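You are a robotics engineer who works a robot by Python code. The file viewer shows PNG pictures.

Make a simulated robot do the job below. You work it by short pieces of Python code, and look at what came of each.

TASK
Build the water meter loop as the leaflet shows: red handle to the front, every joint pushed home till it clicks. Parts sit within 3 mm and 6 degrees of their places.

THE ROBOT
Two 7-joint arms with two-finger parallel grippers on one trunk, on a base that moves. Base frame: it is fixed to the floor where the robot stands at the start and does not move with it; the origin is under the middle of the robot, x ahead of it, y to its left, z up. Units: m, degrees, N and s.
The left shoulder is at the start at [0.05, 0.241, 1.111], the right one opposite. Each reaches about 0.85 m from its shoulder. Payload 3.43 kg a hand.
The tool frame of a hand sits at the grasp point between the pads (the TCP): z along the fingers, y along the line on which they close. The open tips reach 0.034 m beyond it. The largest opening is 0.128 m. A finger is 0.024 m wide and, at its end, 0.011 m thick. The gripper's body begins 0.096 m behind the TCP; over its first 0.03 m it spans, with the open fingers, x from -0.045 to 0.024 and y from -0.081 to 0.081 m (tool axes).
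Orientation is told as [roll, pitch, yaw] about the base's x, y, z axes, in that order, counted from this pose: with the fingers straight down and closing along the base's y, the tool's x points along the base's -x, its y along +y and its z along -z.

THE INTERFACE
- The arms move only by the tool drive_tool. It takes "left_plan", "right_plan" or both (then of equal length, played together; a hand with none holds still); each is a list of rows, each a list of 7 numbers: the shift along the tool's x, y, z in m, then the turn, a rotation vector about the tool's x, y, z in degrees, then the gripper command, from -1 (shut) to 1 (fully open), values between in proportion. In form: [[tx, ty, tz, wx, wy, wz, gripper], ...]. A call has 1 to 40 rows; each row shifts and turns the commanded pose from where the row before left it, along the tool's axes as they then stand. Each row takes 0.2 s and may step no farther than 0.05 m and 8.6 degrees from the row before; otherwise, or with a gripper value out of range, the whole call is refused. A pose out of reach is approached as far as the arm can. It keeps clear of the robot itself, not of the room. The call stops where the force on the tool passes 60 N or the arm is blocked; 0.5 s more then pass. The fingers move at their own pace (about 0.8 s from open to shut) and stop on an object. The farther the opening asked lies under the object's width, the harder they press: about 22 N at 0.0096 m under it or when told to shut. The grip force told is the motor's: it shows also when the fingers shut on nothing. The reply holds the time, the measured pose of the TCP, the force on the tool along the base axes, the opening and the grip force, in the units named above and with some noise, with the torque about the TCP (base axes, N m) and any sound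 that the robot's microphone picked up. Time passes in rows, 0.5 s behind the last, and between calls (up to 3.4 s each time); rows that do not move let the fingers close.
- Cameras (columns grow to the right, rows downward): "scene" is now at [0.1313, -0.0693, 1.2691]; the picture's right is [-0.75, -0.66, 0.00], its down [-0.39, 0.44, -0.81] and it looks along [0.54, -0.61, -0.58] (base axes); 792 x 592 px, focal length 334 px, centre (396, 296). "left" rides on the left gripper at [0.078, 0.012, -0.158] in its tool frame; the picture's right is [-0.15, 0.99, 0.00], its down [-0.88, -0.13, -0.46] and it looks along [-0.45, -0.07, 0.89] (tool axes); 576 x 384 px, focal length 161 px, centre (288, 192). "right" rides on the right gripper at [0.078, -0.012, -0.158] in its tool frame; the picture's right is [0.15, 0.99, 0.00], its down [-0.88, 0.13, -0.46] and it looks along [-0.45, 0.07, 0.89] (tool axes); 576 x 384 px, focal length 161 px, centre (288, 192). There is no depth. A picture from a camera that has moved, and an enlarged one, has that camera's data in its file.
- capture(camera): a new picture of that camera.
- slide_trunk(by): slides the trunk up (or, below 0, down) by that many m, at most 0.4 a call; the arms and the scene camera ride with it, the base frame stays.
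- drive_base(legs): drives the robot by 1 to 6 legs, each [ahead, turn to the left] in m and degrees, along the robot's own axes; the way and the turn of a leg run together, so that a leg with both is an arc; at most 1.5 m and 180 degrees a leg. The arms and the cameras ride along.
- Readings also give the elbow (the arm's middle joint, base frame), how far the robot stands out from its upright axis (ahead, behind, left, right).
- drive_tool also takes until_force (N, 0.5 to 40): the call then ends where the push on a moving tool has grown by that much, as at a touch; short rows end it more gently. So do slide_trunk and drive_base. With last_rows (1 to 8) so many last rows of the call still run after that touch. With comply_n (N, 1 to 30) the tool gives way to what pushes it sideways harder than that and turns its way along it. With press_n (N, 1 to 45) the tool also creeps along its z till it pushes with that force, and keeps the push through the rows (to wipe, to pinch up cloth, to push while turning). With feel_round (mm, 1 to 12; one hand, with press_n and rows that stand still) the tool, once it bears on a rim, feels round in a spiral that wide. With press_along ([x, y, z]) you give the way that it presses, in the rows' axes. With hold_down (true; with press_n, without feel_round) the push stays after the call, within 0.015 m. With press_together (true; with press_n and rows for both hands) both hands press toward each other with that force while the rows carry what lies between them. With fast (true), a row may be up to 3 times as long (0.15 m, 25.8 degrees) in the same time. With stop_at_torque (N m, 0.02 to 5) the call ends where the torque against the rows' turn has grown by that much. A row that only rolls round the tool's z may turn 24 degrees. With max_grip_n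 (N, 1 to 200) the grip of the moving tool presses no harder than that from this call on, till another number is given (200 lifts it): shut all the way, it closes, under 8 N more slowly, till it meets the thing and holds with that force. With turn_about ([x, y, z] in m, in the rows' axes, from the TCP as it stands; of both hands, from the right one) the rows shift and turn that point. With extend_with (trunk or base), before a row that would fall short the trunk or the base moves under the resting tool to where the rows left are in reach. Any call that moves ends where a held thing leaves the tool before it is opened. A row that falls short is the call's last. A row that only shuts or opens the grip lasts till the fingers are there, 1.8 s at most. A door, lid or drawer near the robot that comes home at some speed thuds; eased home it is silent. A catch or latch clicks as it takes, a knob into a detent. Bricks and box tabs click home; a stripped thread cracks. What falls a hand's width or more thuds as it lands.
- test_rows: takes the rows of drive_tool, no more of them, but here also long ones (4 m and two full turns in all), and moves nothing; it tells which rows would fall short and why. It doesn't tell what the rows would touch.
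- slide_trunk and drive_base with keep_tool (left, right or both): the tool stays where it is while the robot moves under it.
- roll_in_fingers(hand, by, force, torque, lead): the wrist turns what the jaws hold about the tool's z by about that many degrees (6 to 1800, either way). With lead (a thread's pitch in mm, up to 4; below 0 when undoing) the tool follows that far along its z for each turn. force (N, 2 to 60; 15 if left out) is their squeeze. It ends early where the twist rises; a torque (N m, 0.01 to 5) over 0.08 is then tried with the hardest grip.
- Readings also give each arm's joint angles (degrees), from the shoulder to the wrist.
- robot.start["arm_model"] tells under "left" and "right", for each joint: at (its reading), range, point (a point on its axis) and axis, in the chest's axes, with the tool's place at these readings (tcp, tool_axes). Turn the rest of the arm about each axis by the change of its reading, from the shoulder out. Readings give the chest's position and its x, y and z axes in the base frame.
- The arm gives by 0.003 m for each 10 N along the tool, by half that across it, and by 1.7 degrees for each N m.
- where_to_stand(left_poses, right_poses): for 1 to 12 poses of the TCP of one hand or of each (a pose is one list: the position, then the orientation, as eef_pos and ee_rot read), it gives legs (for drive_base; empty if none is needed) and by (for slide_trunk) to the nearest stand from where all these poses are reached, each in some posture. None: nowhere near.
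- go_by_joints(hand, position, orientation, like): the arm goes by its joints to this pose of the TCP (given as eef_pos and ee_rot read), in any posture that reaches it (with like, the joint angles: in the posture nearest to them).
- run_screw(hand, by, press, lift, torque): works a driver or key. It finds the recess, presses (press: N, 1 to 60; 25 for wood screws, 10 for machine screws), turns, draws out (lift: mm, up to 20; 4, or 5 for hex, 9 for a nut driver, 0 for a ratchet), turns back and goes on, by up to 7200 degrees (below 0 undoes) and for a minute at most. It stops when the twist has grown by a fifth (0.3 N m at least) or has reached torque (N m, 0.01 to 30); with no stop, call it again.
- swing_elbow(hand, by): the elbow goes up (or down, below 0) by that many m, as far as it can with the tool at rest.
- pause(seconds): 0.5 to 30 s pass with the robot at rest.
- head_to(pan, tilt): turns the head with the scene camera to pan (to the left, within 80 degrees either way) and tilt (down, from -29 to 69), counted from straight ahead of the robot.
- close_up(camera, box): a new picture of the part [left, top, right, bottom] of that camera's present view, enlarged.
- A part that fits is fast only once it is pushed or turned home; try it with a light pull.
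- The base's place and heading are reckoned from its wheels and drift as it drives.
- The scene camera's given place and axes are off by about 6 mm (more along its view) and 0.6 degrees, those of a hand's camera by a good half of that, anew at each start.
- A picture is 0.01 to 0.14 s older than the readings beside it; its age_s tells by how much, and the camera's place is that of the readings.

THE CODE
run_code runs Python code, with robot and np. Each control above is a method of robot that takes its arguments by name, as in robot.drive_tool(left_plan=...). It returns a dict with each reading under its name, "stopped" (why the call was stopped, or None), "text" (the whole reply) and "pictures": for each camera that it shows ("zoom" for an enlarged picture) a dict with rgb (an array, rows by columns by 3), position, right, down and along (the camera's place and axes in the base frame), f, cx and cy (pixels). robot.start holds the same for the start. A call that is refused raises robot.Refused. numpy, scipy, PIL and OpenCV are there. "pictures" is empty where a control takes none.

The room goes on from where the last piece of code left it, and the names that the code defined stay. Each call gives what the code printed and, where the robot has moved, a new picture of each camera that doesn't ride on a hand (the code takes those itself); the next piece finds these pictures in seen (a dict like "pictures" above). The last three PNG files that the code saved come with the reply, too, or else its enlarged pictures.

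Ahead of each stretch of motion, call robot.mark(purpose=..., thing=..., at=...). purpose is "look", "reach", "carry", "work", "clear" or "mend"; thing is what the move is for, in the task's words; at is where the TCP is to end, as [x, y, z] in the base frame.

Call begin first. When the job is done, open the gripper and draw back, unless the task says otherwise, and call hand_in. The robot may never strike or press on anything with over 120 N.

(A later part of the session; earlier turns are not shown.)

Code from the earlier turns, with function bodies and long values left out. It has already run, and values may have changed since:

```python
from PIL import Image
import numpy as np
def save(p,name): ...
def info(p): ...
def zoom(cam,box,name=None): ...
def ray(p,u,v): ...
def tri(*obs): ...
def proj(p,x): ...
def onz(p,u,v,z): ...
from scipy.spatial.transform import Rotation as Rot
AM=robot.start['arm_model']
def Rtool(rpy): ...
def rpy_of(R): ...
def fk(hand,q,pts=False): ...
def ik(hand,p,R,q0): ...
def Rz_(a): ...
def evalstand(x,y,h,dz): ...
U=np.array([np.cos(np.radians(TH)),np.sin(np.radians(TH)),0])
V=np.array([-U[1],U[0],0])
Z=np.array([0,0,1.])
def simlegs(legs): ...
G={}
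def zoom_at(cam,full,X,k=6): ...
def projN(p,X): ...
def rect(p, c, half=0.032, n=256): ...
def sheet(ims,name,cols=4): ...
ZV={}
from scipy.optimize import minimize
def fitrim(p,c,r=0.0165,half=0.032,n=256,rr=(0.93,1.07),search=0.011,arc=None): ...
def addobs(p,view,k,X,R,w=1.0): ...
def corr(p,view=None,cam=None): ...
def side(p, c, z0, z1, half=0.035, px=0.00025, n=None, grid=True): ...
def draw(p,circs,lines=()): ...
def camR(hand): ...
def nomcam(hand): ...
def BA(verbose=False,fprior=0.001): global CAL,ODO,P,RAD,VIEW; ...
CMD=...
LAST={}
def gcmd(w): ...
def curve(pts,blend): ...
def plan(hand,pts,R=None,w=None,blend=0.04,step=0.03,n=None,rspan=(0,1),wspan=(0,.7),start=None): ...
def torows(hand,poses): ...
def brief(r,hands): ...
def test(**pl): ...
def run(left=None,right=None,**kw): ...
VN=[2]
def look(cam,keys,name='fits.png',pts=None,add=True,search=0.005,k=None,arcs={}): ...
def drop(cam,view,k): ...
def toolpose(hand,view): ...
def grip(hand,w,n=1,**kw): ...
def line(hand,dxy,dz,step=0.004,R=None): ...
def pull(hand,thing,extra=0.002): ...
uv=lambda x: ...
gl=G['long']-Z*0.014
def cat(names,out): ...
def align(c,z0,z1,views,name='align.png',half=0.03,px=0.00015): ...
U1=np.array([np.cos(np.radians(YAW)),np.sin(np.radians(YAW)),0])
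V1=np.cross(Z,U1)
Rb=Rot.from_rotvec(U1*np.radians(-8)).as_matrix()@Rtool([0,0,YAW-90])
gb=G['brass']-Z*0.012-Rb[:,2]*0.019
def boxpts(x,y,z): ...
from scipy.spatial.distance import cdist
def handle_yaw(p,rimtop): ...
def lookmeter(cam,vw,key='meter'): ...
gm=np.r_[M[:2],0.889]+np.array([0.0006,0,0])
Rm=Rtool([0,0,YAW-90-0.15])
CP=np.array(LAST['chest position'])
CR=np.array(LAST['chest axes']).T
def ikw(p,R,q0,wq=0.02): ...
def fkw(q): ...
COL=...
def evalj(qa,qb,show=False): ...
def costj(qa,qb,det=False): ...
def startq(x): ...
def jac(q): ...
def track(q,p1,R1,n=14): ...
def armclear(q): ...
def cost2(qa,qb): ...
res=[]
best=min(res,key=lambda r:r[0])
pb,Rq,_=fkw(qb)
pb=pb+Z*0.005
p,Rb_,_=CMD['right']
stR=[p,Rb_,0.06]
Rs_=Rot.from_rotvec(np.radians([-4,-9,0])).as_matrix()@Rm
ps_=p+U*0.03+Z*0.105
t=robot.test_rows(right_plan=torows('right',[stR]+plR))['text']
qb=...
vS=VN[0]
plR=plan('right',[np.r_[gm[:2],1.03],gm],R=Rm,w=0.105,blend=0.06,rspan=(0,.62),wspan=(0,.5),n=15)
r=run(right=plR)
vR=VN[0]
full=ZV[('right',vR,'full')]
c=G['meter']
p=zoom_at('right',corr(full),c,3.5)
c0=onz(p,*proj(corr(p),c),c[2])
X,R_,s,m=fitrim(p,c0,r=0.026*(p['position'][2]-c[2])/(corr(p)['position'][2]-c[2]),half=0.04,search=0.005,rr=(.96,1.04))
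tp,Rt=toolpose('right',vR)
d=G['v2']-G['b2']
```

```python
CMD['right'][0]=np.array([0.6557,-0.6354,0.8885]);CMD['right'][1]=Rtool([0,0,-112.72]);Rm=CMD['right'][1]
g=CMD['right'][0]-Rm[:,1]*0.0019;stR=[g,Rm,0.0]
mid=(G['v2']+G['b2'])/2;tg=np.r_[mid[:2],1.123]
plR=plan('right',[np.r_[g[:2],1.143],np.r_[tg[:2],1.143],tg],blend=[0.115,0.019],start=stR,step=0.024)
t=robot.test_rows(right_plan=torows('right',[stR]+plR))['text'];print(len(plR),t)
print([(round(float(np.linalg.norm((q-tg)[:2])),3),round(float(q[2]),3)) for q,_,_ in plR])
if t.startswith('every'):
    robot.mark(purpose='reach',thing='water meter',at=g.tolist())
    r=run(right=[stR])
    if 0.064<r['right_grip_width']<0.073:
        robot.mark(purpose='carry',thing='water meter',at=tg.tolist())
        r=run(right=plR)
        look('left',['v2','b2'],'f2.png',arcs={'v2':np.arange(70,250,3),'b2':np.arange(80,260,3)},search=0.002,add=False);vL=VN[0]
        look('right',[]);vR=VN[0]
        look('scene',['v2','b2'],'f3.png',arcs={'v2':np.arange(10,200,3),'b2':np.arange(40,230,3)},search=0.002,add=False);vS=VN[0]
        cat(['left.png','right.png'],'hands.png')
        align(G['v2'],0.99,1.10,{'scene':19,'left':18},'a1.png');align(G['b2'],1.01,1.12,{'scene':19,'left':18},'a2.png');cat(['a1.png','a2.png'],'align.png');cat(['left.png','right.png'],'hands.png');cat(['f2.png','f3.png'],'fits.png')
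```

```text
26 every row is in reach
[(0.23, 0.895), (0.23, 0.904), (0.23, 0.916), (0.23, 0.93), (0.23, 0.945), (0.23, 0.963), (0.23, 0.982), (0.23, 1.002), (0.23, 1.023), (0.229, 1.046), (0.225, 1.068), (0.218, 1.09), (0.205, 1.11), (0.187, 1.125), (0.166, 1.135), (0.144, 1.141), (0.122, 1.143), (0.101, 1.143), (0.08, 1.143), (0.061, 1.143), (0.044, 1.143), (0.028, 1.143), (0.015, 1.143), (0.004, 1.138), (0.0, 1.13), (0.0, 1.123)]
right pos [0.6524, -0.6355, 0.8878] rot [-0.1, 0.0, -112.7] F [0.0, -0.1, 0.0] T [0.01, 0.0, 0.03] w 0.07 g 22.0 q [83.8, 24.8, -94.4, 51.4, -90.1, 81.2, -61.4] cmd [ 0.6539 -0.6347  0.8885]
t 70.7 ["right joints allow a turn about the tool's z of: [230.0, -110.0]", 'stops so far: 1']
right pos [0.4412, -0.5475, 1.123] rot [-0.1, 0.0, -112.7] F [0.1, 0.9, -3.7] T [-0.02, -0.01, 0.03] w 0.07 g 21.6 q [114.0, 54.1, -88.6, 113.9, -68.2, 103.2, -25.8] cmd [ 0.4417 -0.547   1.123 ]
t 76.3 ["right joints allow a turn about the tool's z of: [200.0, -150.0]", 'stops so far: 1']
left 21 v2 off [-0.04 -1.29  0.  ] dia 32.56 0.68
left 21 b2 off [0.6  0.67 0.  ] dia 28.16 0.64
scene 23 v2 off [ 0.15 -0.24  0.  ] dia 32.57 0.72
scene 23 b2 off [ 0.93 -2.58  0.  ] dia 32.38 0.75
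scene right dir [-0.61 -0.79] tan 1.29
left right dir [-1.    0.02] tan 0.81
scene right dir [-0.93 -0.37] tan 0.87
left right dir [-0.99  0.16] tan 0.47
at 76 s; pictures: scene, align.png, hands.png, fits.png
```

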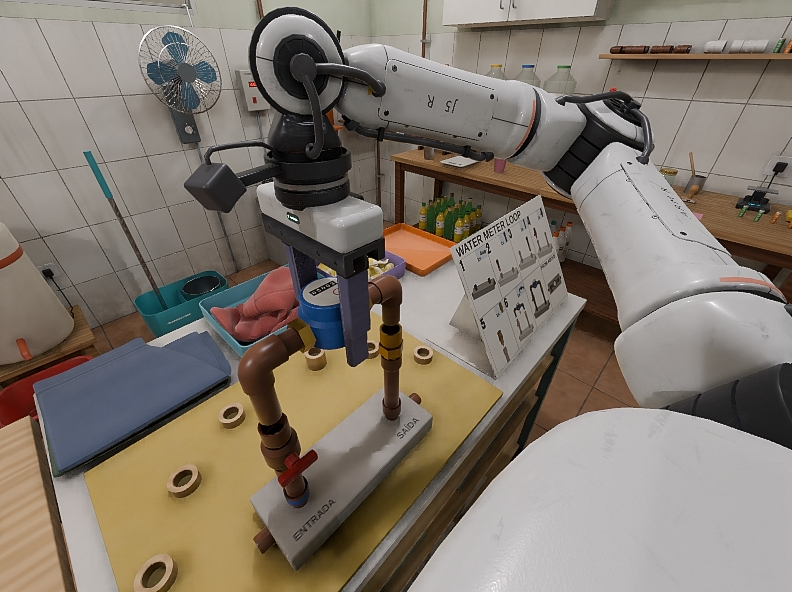

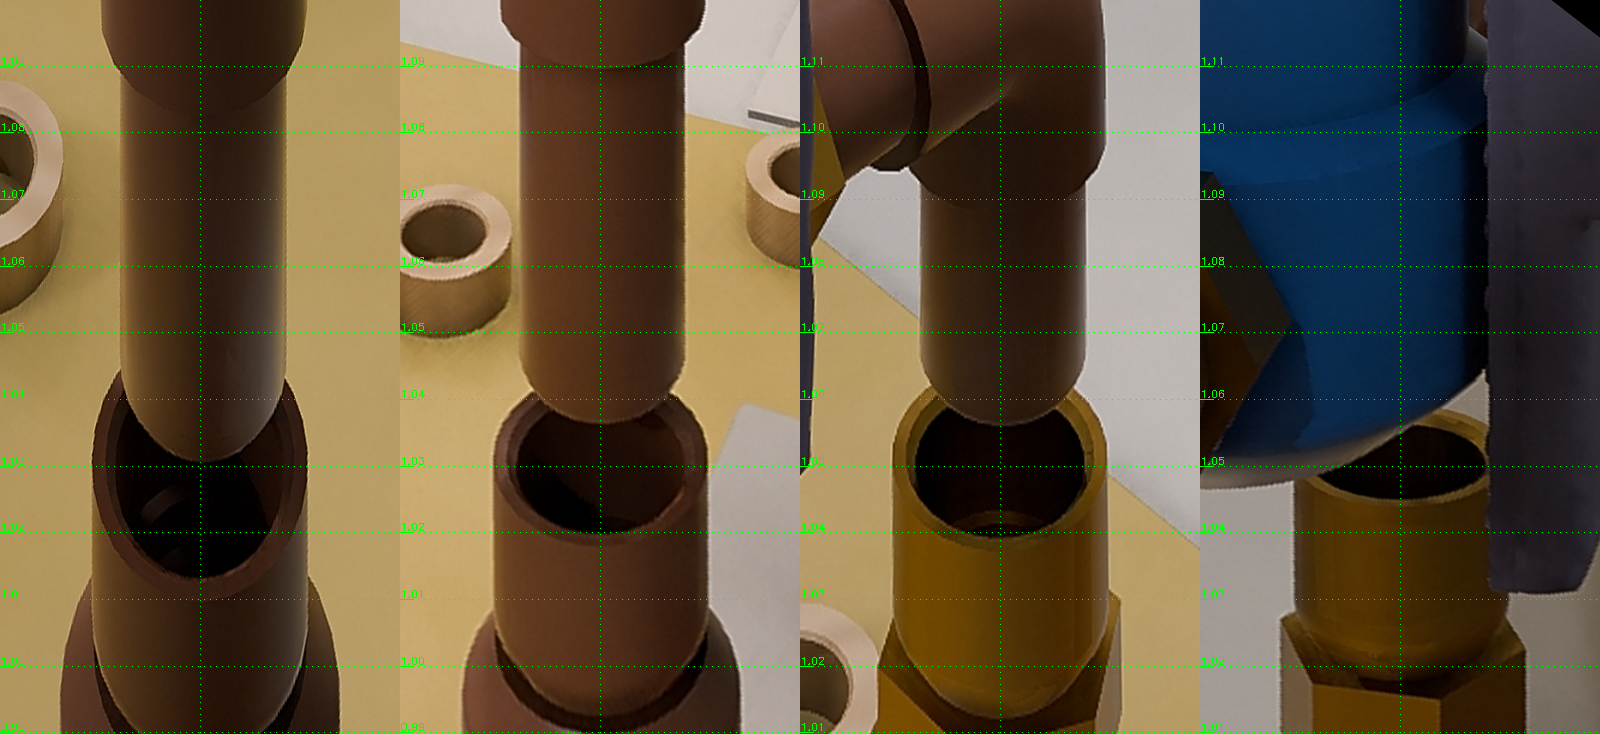

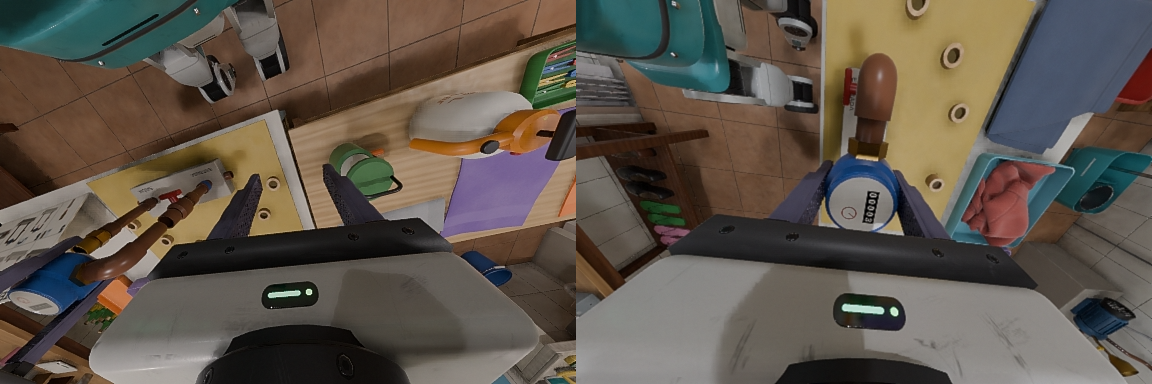

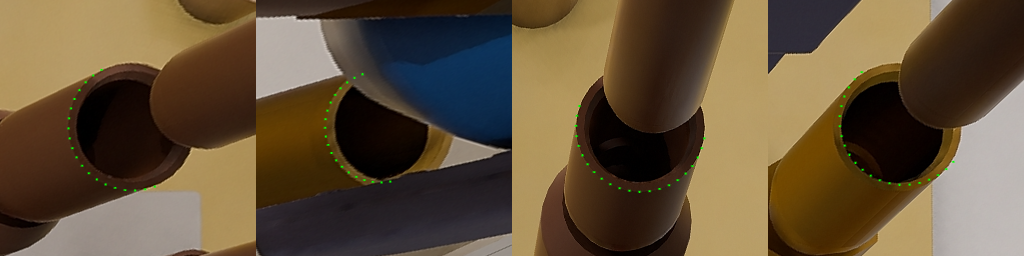

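```python
pl=line('right',[0.0003,0.0005],-0.046)
robot.mark(purpose='work',thing='water meter, pushed home into valve and brass piece',at=(pl[-1][0]+Z*0.013).tolist())
r=run(right=pl,until_force=38)
align(G['v2'],0.99,1.10,{'scene':19,'left':18},'a1.png');align(G['b2'],1.01,1.12,{'scene':19},'a2.png');cat(['a1.png','a2.png'],'align.png')
import os
for f in ('a1.png','a2.png'):os.remove(f)
```

```text
right pos [0.4421, -0.5479, 1.09] rot [0.1, 0.0, -112.9] F [-2.5, -1.7, 21.8] T [0.07, 0.3, -0.27] w 0.07 g 22.4 q [111.4, 55.5, -91.7, 116.8, -71.9, 98.6, -25.7] cmd [ 0.442  -0.5465  1.077 ]
t 79.1 ["right joints allow a turn about the tool's z of: [200.0, -150.0]", 'heard: snap', 'stops so far: 1']
scene right dir [-0.61 -0.79] tan 1.28
left right dir [-1.    0.01] tan 0.81
scene right dir [-0.93 -0.37] tan 0.87
at 79 s; pictures: scene, align.png
```

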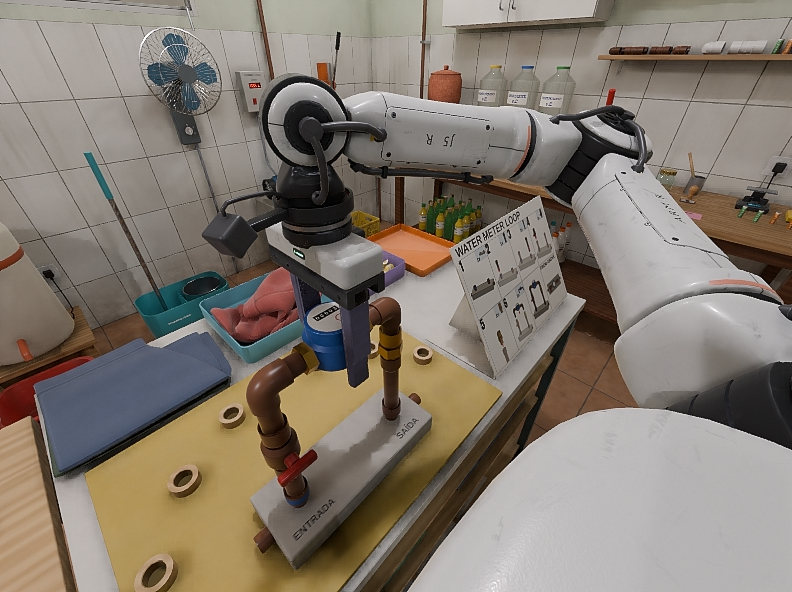

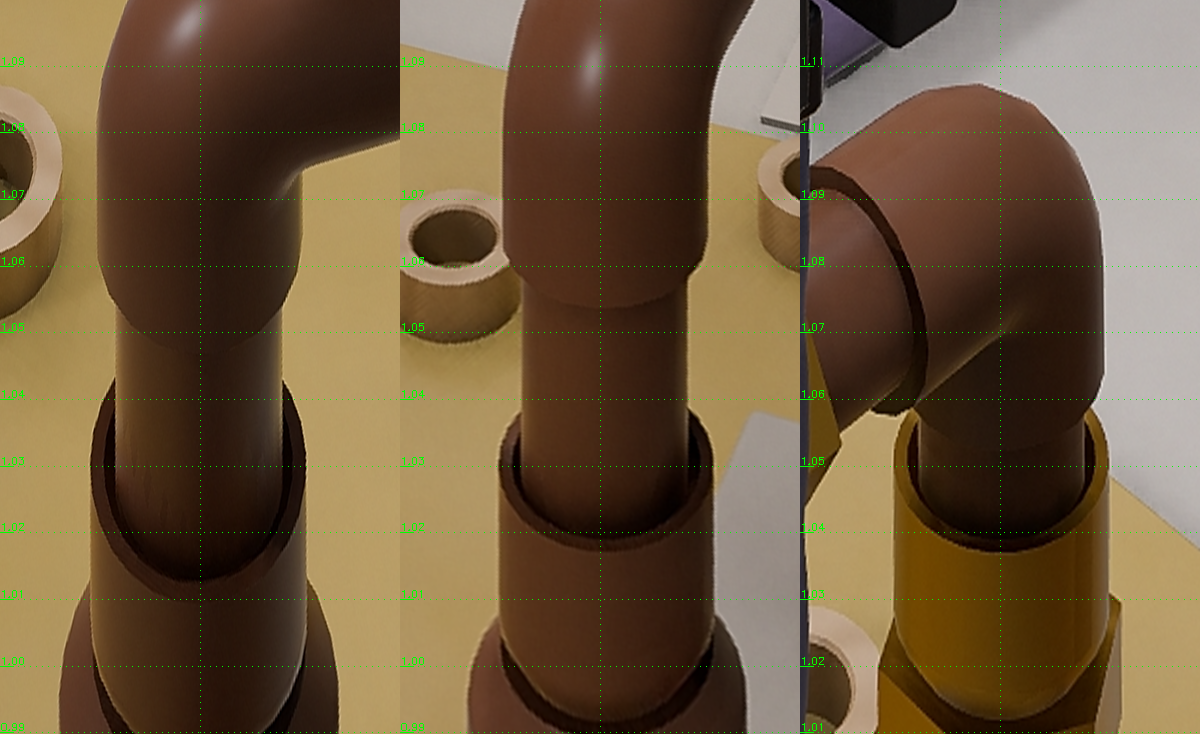

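```python
r=pull('right','water meter',0.002);print(r['text'])
align(G['v2'],0.99,1.10,{'scene':19,'left':18},'a1.png');align(G['b2'],1.01,1.12,{'scene':19},'a2.png');cat(['a1.png','a2.png'],'align.png')
for f in ('a1.png','a2.png'):os.remove(f)
```

```text
right pos [0.4414, -0.5479, 1.0907] rot [-0.2, 0.2, -112.7] F [-1.9, -2.0, -10.1] T [0.14, -0.11, -0.13] w 0.07 g 22.5 q [111.5, 55.7, -91.3, 117.0, -71.5, 98.8, -25.8] cmd [ 0.442  -0.5465  1.092 ]
t 80.2 ['left_mean force: [0.17, 0.36, -0.28]', 'right_mean force: [-0.52, -1.81, -9.33]', "right joints allow a turn about the tool's z of: [200.0, -150.0]", 'stops so far: 1']
t: 80.2
left_eef_pos: [0.5451, -0.2007, 1.1197]
left_ee_rot: [-0.2, 0.1, -31.8]
left_force: [0.4, -0.3, -0.8]
left_mean force: [0.17, 0.36, -0.28]
left_ft_torque: [-0.02, 0.0, 0.01]
left_grip_width: 0.0797
left_gripper_force: 0.0
left_joint angles: [109.2, 37.9, -81.5, 115.9, 113.0, -100.9, 70.7]
left_elbow: [0.5892, 0.0916, 1.2934]
right_eef_pos: [0.4414, -0.5479, 1.0907]
right_ee_rot: [-0.2, 0.2, -112.7]
right_force: [-1.9, -2.0, -10.1]
right_mean force: [-0.52, -1.81, -9.33]
right_ft_torque: [0.14, -0.11, -0.13]
right_grip_width: 0.07
right_gripper_force: 22.5
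right_joint angles: [111.5, 55.7, -91.3, 117.0, -71.5, 98.8, -25.8]
right_elbow: [0.209, -0.7292, 1.2751]
right joints allow a turn about the tool's z of: [200.0, -150.0]
trunk travel left (down, up): [-0.376, 0.025]
robot x, y, heading: [0.1694, -0.1929, -21.0]
stands out: [0.447, 0.28, 0.477, 0.547]
chest position: [0.169, -0.1949, 1.2033]
chest axes: [[0.9331, -0.3597, -0.0006], [0.3597, 0.9331, 0.0007], [0.0003, -0.0009, 1.0]]
head pan, tilt: [-48.5, 35.6]
stops so far: 1
scene right dir [-0.61 -0.8 ] tan 1.29
left right dir [-1.    0.02] tan 0.81
scene right dir [-0.93 -0.37] tan 0.87
at 80 s; pictures: scene, align.png
```

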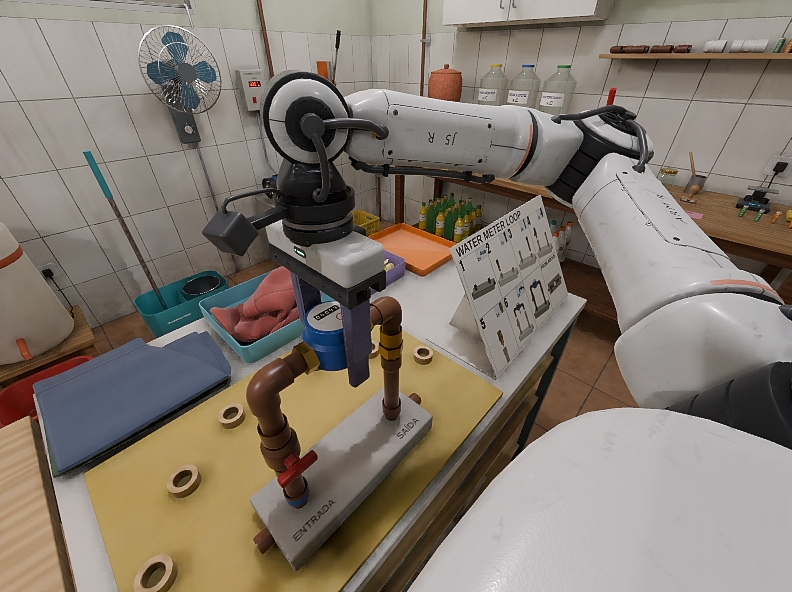

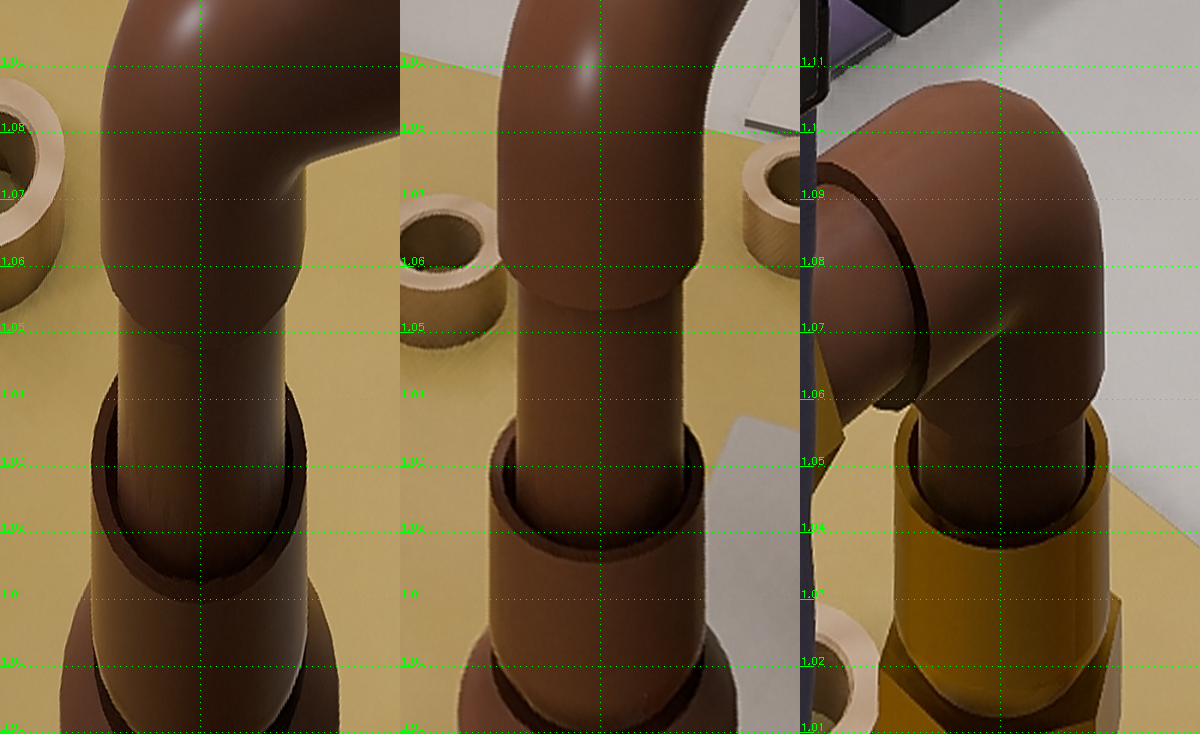

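```python
p,R_,w=CMD['right'];Rm2=R_.copy();n=8
pl=[[p+np.array([-0.0005,-0.0008,-0.023])*(i+1)/n,Rot.from_rotvec(U1*np.radians(-0.8*(i+1)/n)).as_matrix()@R_,w] for i in range(n)]
robot.mark(purpose='work',thing='water meter, left joint pushed home in the valve',at=[0.4417,-0.5475,1.089])
r=run(right=pl+[pl[-1]]*2)
align(G['v2'],0.99,1.10,{'scene':19,'left':18},'a1.png');align(G['b2'],1.01,1.12,{'scene':19},'a2.png');cat(['a1.png','a2.png'],'align.png')
for f in ('a1.png','a2.png'):os.remove(f)
```

```text
right pos [0.4406, -0.5465, 1.0841] rot [0.2, -0.5, -112.5] F [-2.9, 0.2, 25.2] T [0.12, 0.19, 0.04] w 0.07 g 22.0 q [110.4, 55.5, -91.5, 117.4, -73.0, 98.4, -25.8] cmd [ 0.4415 -0.5473  1.069 ]
t 82.3 ['left_mean force: [0.18, 0.28, 0.11]', 'right_mean force: [-2.6, -0.21, 26.01]', "right joints allow a turn about the tool's z of: [200.0, -150.0]", 'stops so far: 1']
scene right dir [-0.61 -0.79] tan 1.28
left right dir [-1.  0.] tan 0.81
scene right dir [-0.93 -0.37] tan 0.87
at 82 s; pictures: scene, align.png
```

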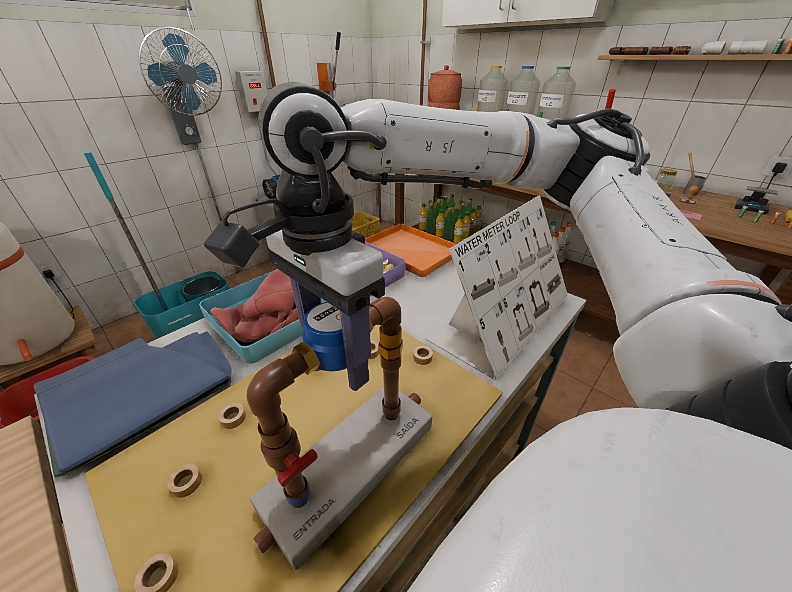

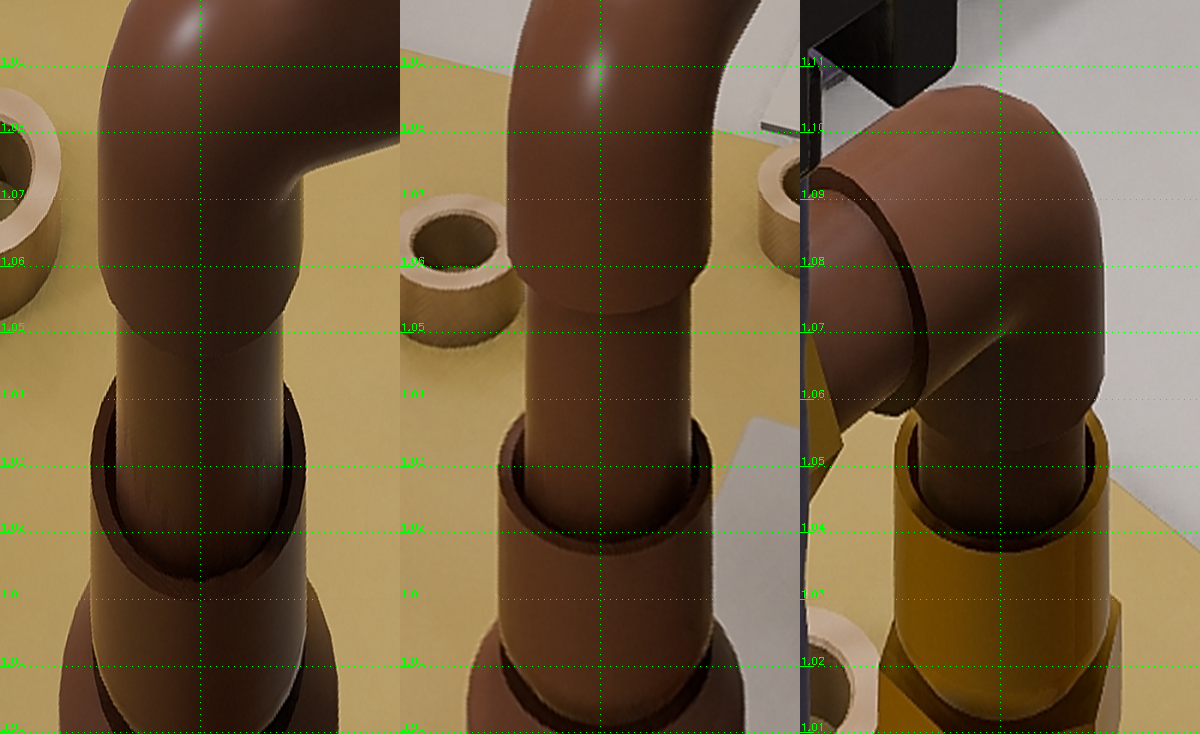

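```python
p,R_,w=CMD['right'];q=np.r_[p[:2],1.084];el=np.r_[mid[:2],1.152]+V1*0.075
first=[[(p+q)/2,R_,0.0],[q,Rm2,0.0],[q,Rm2,0.092]]
pl=plan('right',[q+Z*0.06,el],w=0.05,blend=0.05,start=first[-1],wspan=(.75,1),step=0.025)
pl=first+pl+[[el,Rm2,0.0]]
t=robot.test_rows(right_plan=torows('right',pl))['text'];print(t,[(np.round(uv(a),3).tolist(),round(c,3)) for a,b,c in pl])
if t.startswith('every'):
    robot.mark(purpose='reach',thing="water meter's left elbow",at=el.tolist())
    r=run(right=pl)
    Sf=robot.capture(camera='scene')['pictures']['scene'];Sf['cam']='scene';save(zoom_at('scene',corr(Sf),el-Z*0.05,3.5),'c.png')
    align(np.r_[el[:2],1.1],1.05,1.16,{'scene':19,'left':18,'right':None},half=0.04,px=0.0002)
```

```text
every row is in reach [([0.621, -0.329, 1.077], 0.0), ([0.621, -0.329, 1.084], 0.0), ([0.621, -0.329, 1.084], 0.092), ([0.621, -0.329, 1.092], np.float64(0.092)), ([0.621, -0.328, 1.106], np.float64(0.092)), ([0.621, -0.323, 1.123], np.float64(0.092)), ([0.621, -0.311, 1.138], np.float64(0.092)), ([0.621, -0.293, 1.147], np.float64(0.092)), ([0.621, -0.276, 1.15], np.float64(0.081)), ([0.621, -0.262, 1.151], np.float64(0.061)), ([0.62, -0.254, 1.152], np.float64(0.05)), ([0.62, -0.254, 1.152], 0.0)]
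right pos [0.4703, -0.4764, 1.1537] rot [0.2, -0.1, -112.4] F [-0.7, 0.4, 0.5] T [0.0, 0.0, -0.02] w 0.0001 g 15.5 q [117.2, 40.4, -87.5, 108.3, -63.7, 102.1, -17.5] cmd [ 0.4704 -0.4777  1.152 ]
t 85.6 ["right joints allow a turn about the tool's z of: [220.0, -160.0]", 'stops so far: 1']
scene right dir [-0.66 -0.75] tan 1.0
left right dir [-1.    0.04] tan 0.56
right right dir [-0.97  0.26] tan 2.88
at 86 s; pictures: scene, c.png, align.png
```

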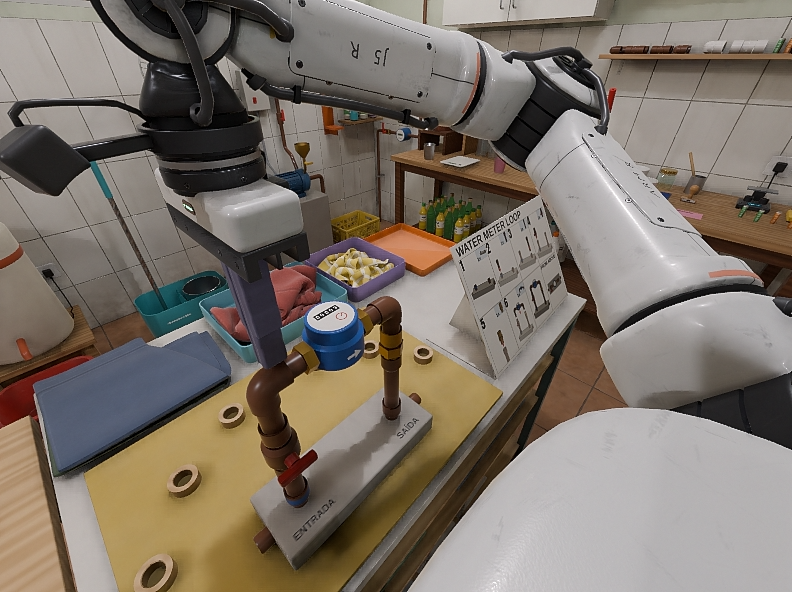

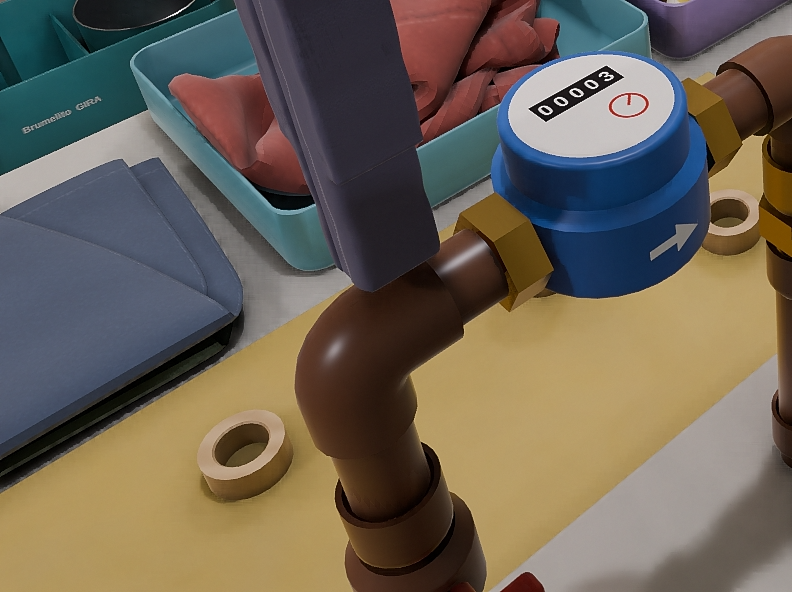

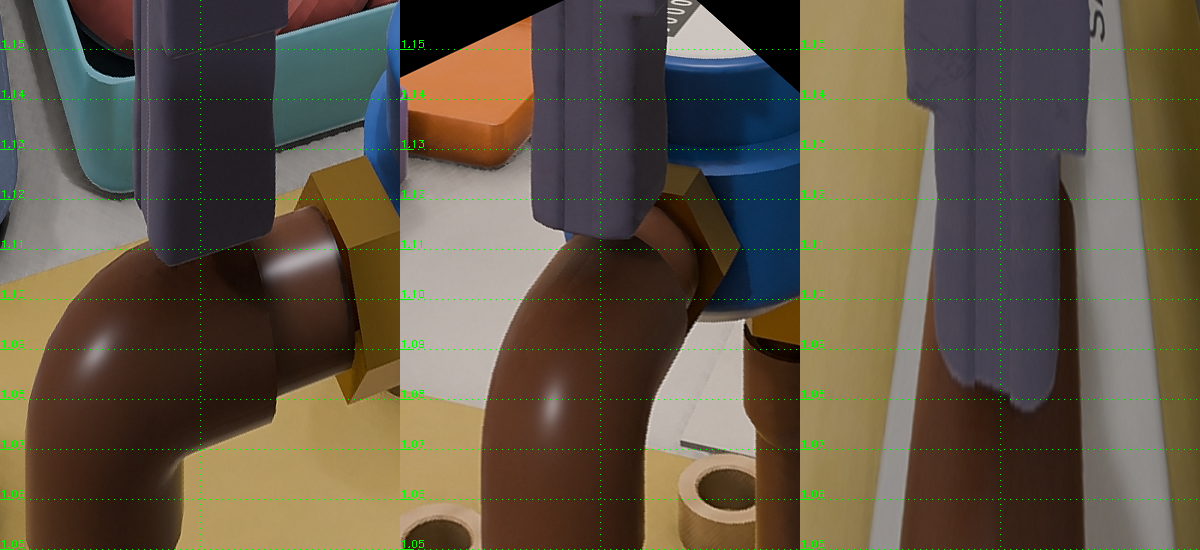

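```python
pl=line('right',[-0.0006,0],-0.029)
robot.mark(purpose='work',thing='water meter, left joint pushed home in the valve',at=(pl[-1][0]+Z*0.015).tolist())
r=run(right=pl,until_force=34)
align(G['v2'],0.99,1.10,{'scene':19,'left':18},'a1.png');align(G['b2'],1.01,1.12,{'scene':19},'a2.png');cat(['a1.png','a2.png'],'align.png')
for f in ('a1.png','a2.png'):os.remove(f)
```

```text
right pos [0.4694, -0.4784, 1.1448] rot [0.6, -0.3, -112.5] F [1.5, 0.3, 4.2] T [-0.01, -0.02, 0.02] w 0.0001 g 15.9 q [116.0, 40.8, -87.5, 109.5, -65.2, 101.5, -17.0] cmd [ 0.4694 -0.4784  1.1448]
t 87.8 ["right joints allow a turn about the tool's z of: [220.0, -160.0]", 'stops so far: 1', "stopped in row 8 (right hand): the force on the tool changed by as much as was asked; the commanded pose now lies on the row's line, as far along as the tool got"]
scene right dir [-0.61 -0.79] tan 1.28
left right dir [-1.    0.01] tan 0.81
scene right dir [-0.93 -0.37] tan 0.87
at 88 s; pictures: scene, align.png
```

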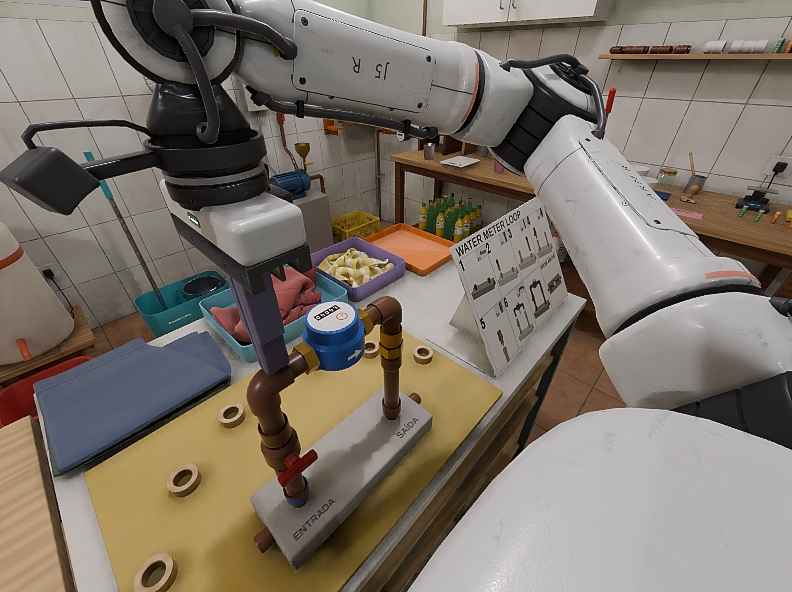

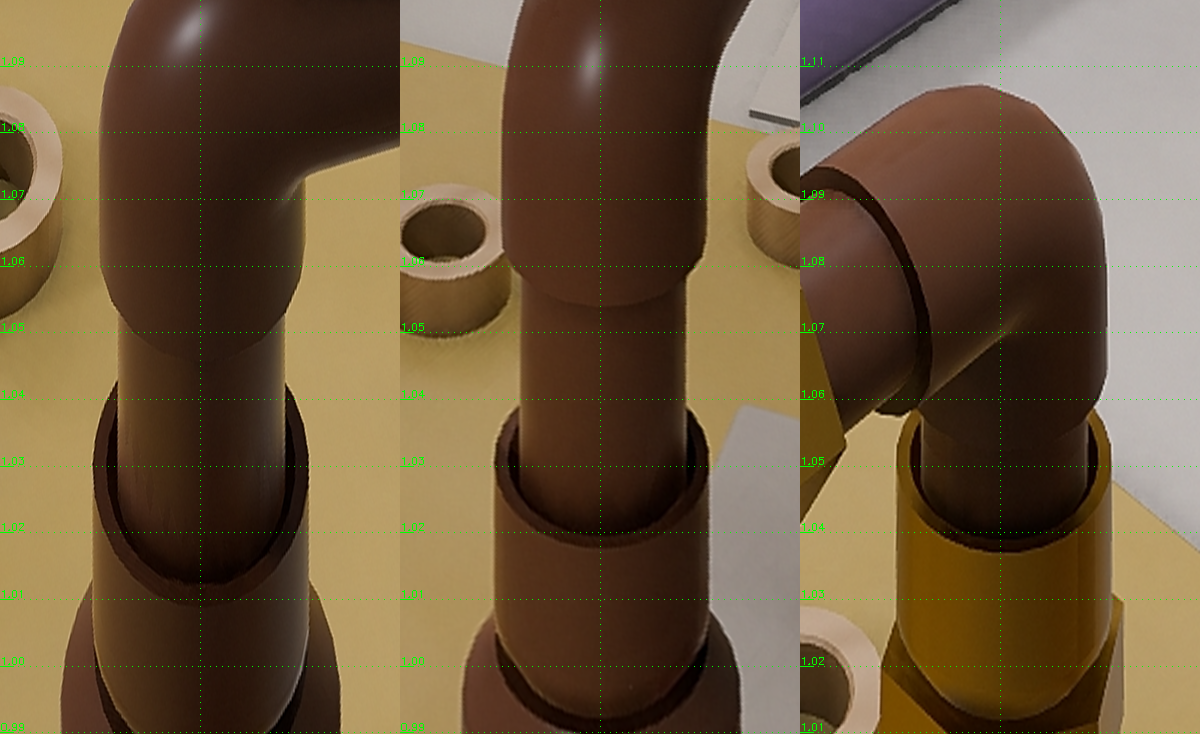

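```python
p=CMD['right'][0];end=U*0.51+V*(-0.52)+Z*1.20
pl=plan('right',[np.r_[p[:2],1.20],end],w=0.128,blend=0.04,wspan=(.2,.9))
t=robot.test_rows(right_plan=torows('right',pl))['text'];print(t)
if t.startswith('every'):
    robot.mark(purpose='clear',thing='water meter loop',at=end.tolist())
    r=run(right=pl)
    G['m2']=np.r_[mid[:2],G['v2'][2]-0.020+G['meter'][2]-0.8100]
    look('scene',[]);vS=VN[0];look('left',[]);vL=VN[0];look('right',[]);vR=VN[0]
    print('expected',G['m2'])
    ms=[lookmeter(c,v,'m2') for c,v in (('scene',vS),('left',vL))];BA();print('base mid',(G['inlet']+G['outlet'])/2)
    Sf=ZV[('scene',vS,'full')];Lf=ZV[('left',vL,'full')]
    handle_yaw(corr(zoom_at('scene',corr(Sf),G['v2']-Z*0.05-U*0.025,6),vS),G['v2'])
    z=zoom_at('scene',corr(Sf),np.r_[mid[:2],0.98],2);cat(['left.png','right.png'],'hands.png')
    m=side(corr(z,vS),mid,0.82,1.17,0.15,0.0005,n=U1);m[::4,110]=(0,255,255);m[::4,490]=(0,255,255);Image.fromarray(m).save('a.png');save(z,'c.png')
```

```text
right hand would fall short: row 13, 14, 15, 16 (row 13: joint 1, 6 at its end (1 is at the shoulder); short by 0.018 m and 0.0 degrees; another posture of the arm reaches the last pose; with extend_with the robot looks for a place from which the rows are in reach)
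at 88 s; pictures: scene
```

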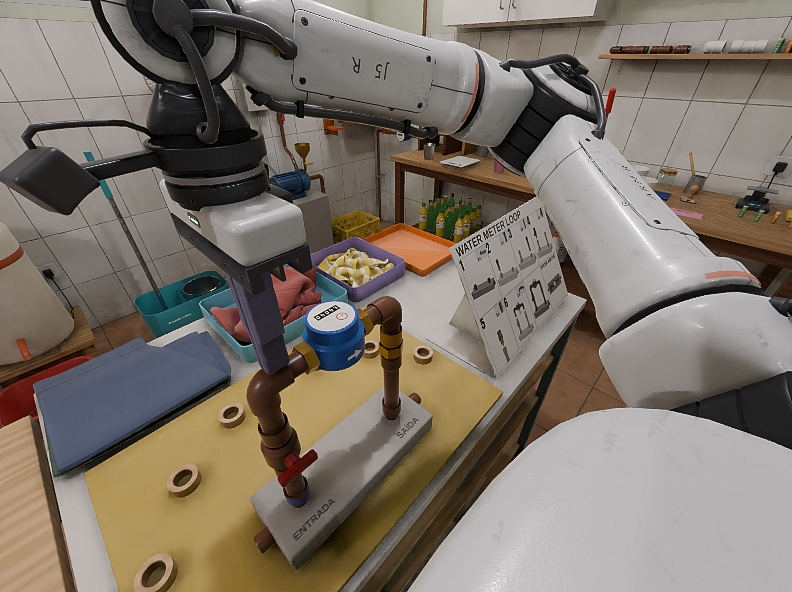

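```python
ok=False
for (u,v,z,rp) in ((0.60,-0.42,1.29,[20,25,-110]),(0.62,-0.38,1.29,[20,25,-110]),(0.63,-0.33,1.29,[20,25,-110])):
    end=U*u+V*v+Z*z
    pl=plan('right',[np.r_[p[:2],1.20],end],R=Rtool(rp),w=0.128,blend=0.04,wspan=(.2,.9),rspan=(.12,1))
    t=robot.test_rows(right_plan=torows('right',pl))['text'];print(t)
    if t.startswith('every'):ok=True;break
if ok:
    robot.mark(purpose='clear',thing='water meter loop',at=end.tolist())
    r=run(right=pl)
    G['m2']=np.r_[mid[:2],G['v2'][2]-0.020+G['meter'][2]-0.8100]
    look('scene',[]);vS=VN[0];look('left',[]);vL=VN[0];look('right',[]);vR=VN[0]
    print('expected',G['m2'])
    ms=[lookmeter(c,v,'m2') for c,v in (('scene',vS),('left',vL))];BA();print('base mid',(G['inlet']+G['outlet'])/2)
    Sf=ZV[('scene',vS,'full')];Lf=ZV[('left',vL,'full')]
    handle_yaw(corr(zoom_at('scene',corr(Sf),G['v2']-Z*0.05-U*0.025,6),vS),G['v2'])
    z=zoom_at('scene',corr(Sf),np.r_[mid[:2],0.98],2);cat(['left.png','right.png'],'hands.png')
    m=side(corr(z,vS),mid,0.82,1.17,0.15,0.0005,n=U1);m[::4,110]=(0,255,255);m[::4,490]=(0,255,255);Image.fromarray(m).save('a.png');save(z,'c.png')
```

```text
every row is in reach
right pos [0.386, -0.6228, 1.287] rot [19.5, 25.2, -110.2] F [-0.4, 0.7, 0.4] T [-0.01, 0.0, 0.03] w 0.1272 g 0.2 q [124.0, 76.0, -70.0, 103.9, -56.6, 106.2, -41.5] cmd [ 0.386  -0.6224  1.29  ]
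t 90.5 ["right joints allow a turn about the tool's z of: [210.0, -130.0]", 'stops so far: 1']
expected [ 0.4417 -0.547   1.1306]
scene m2 [-0.95  0.35  0.  ] 0.05153559344710896 0.9144068439866587
left m2 [-0.11  0.02  0.  ] 0.050453655884345416 0.8947430916651965
cost 27.1 dia 32.32 finger [11.679  64.6191 34.0002]
scene [-7.02 -1.18 -2.35 -0.02 -0.17 -0.28  0.02]
left [-4.18  1.57 -2.55 -0.07 -0.16 -0.1  -0.01]
right [ 1.76  4.7   8.87  0.01  0.16 -0.08 -0.01]
b2 [ 0.4055 -0.6346  1.0519] [0.5 0.9 1.1]
brass [ 0.4033 -0.8235  0.8803] [0.3 0.5 1. ]
inlet [ 0.4777 -0.4594  0.8863] [0.3 0.3 0.9]
l2 [ 0.4052 -0.6347  1.0023] [0.4 0.8 1.2]
long [ 0.5225 -0.797   0.9452] [0.3 0.4 0.9]
m2 [ 0.4414 -0.5474  1.1302] [0.7 1.5 1.3]
meter [ 0.6539 -0.6345  0.9288] [0.4 0.4 0.9]
outlet [ 0.4052 -0.6351  0.8863] [0.3 0.3 0.9]
s2 [ 0.4774 -0.4593  0.9568] [0.4 0.4 1. ]
short [ 0.6092 -0.3242  0.9004] [0.4 0.4 1. ]
v2 [ 0.478  -0.4594  1.0318] [0.4 0.5 1. ]
valve [ 0.675  -0.4271  0.9052] [0.4 0.4 1. ]
span 0.19 -22.41
base mid [ 0.4415 -0.5472  0.8863]
handle yaw -23.193020187154303 24.492962670154995
at 91 s; pictures: scene, hands.png, a.png, c.png
```

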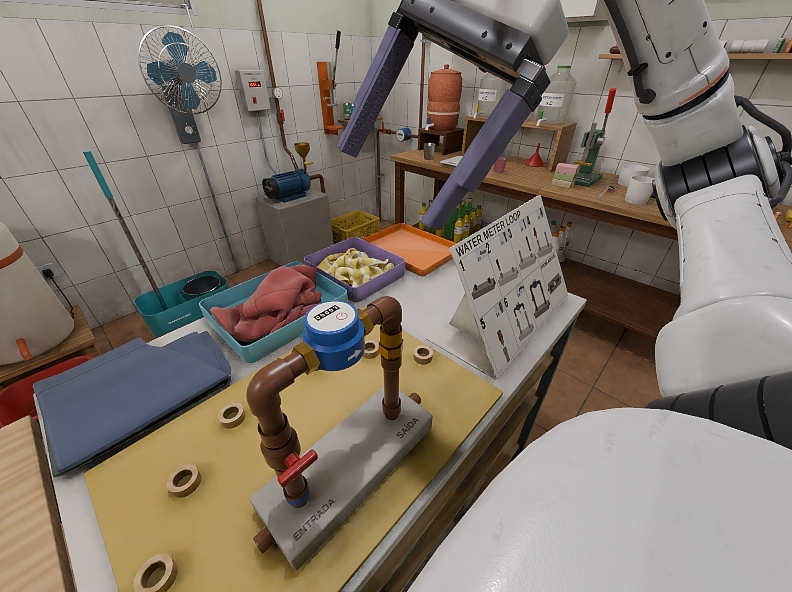

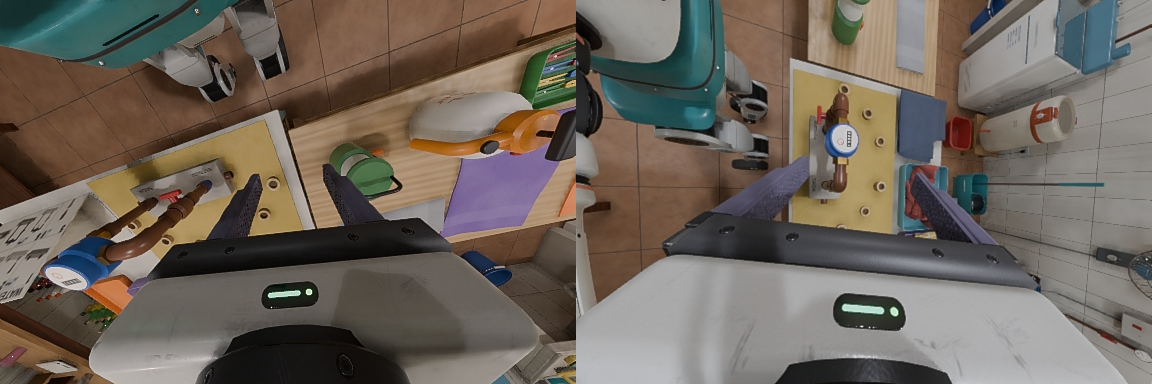

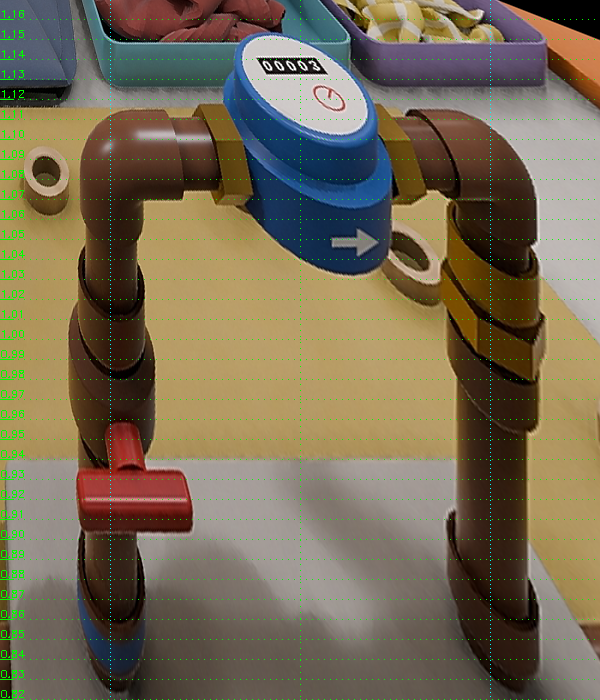

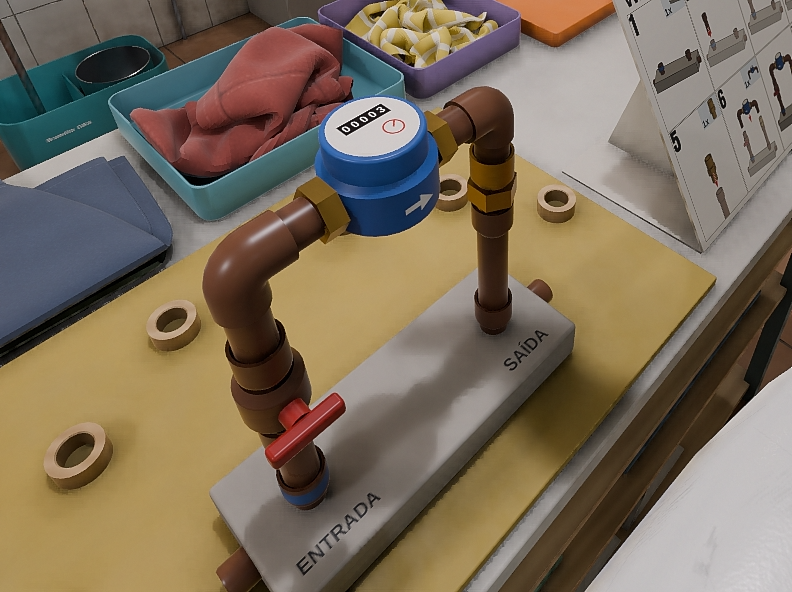

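Request:
hand_in()

```text
Handed in.
```

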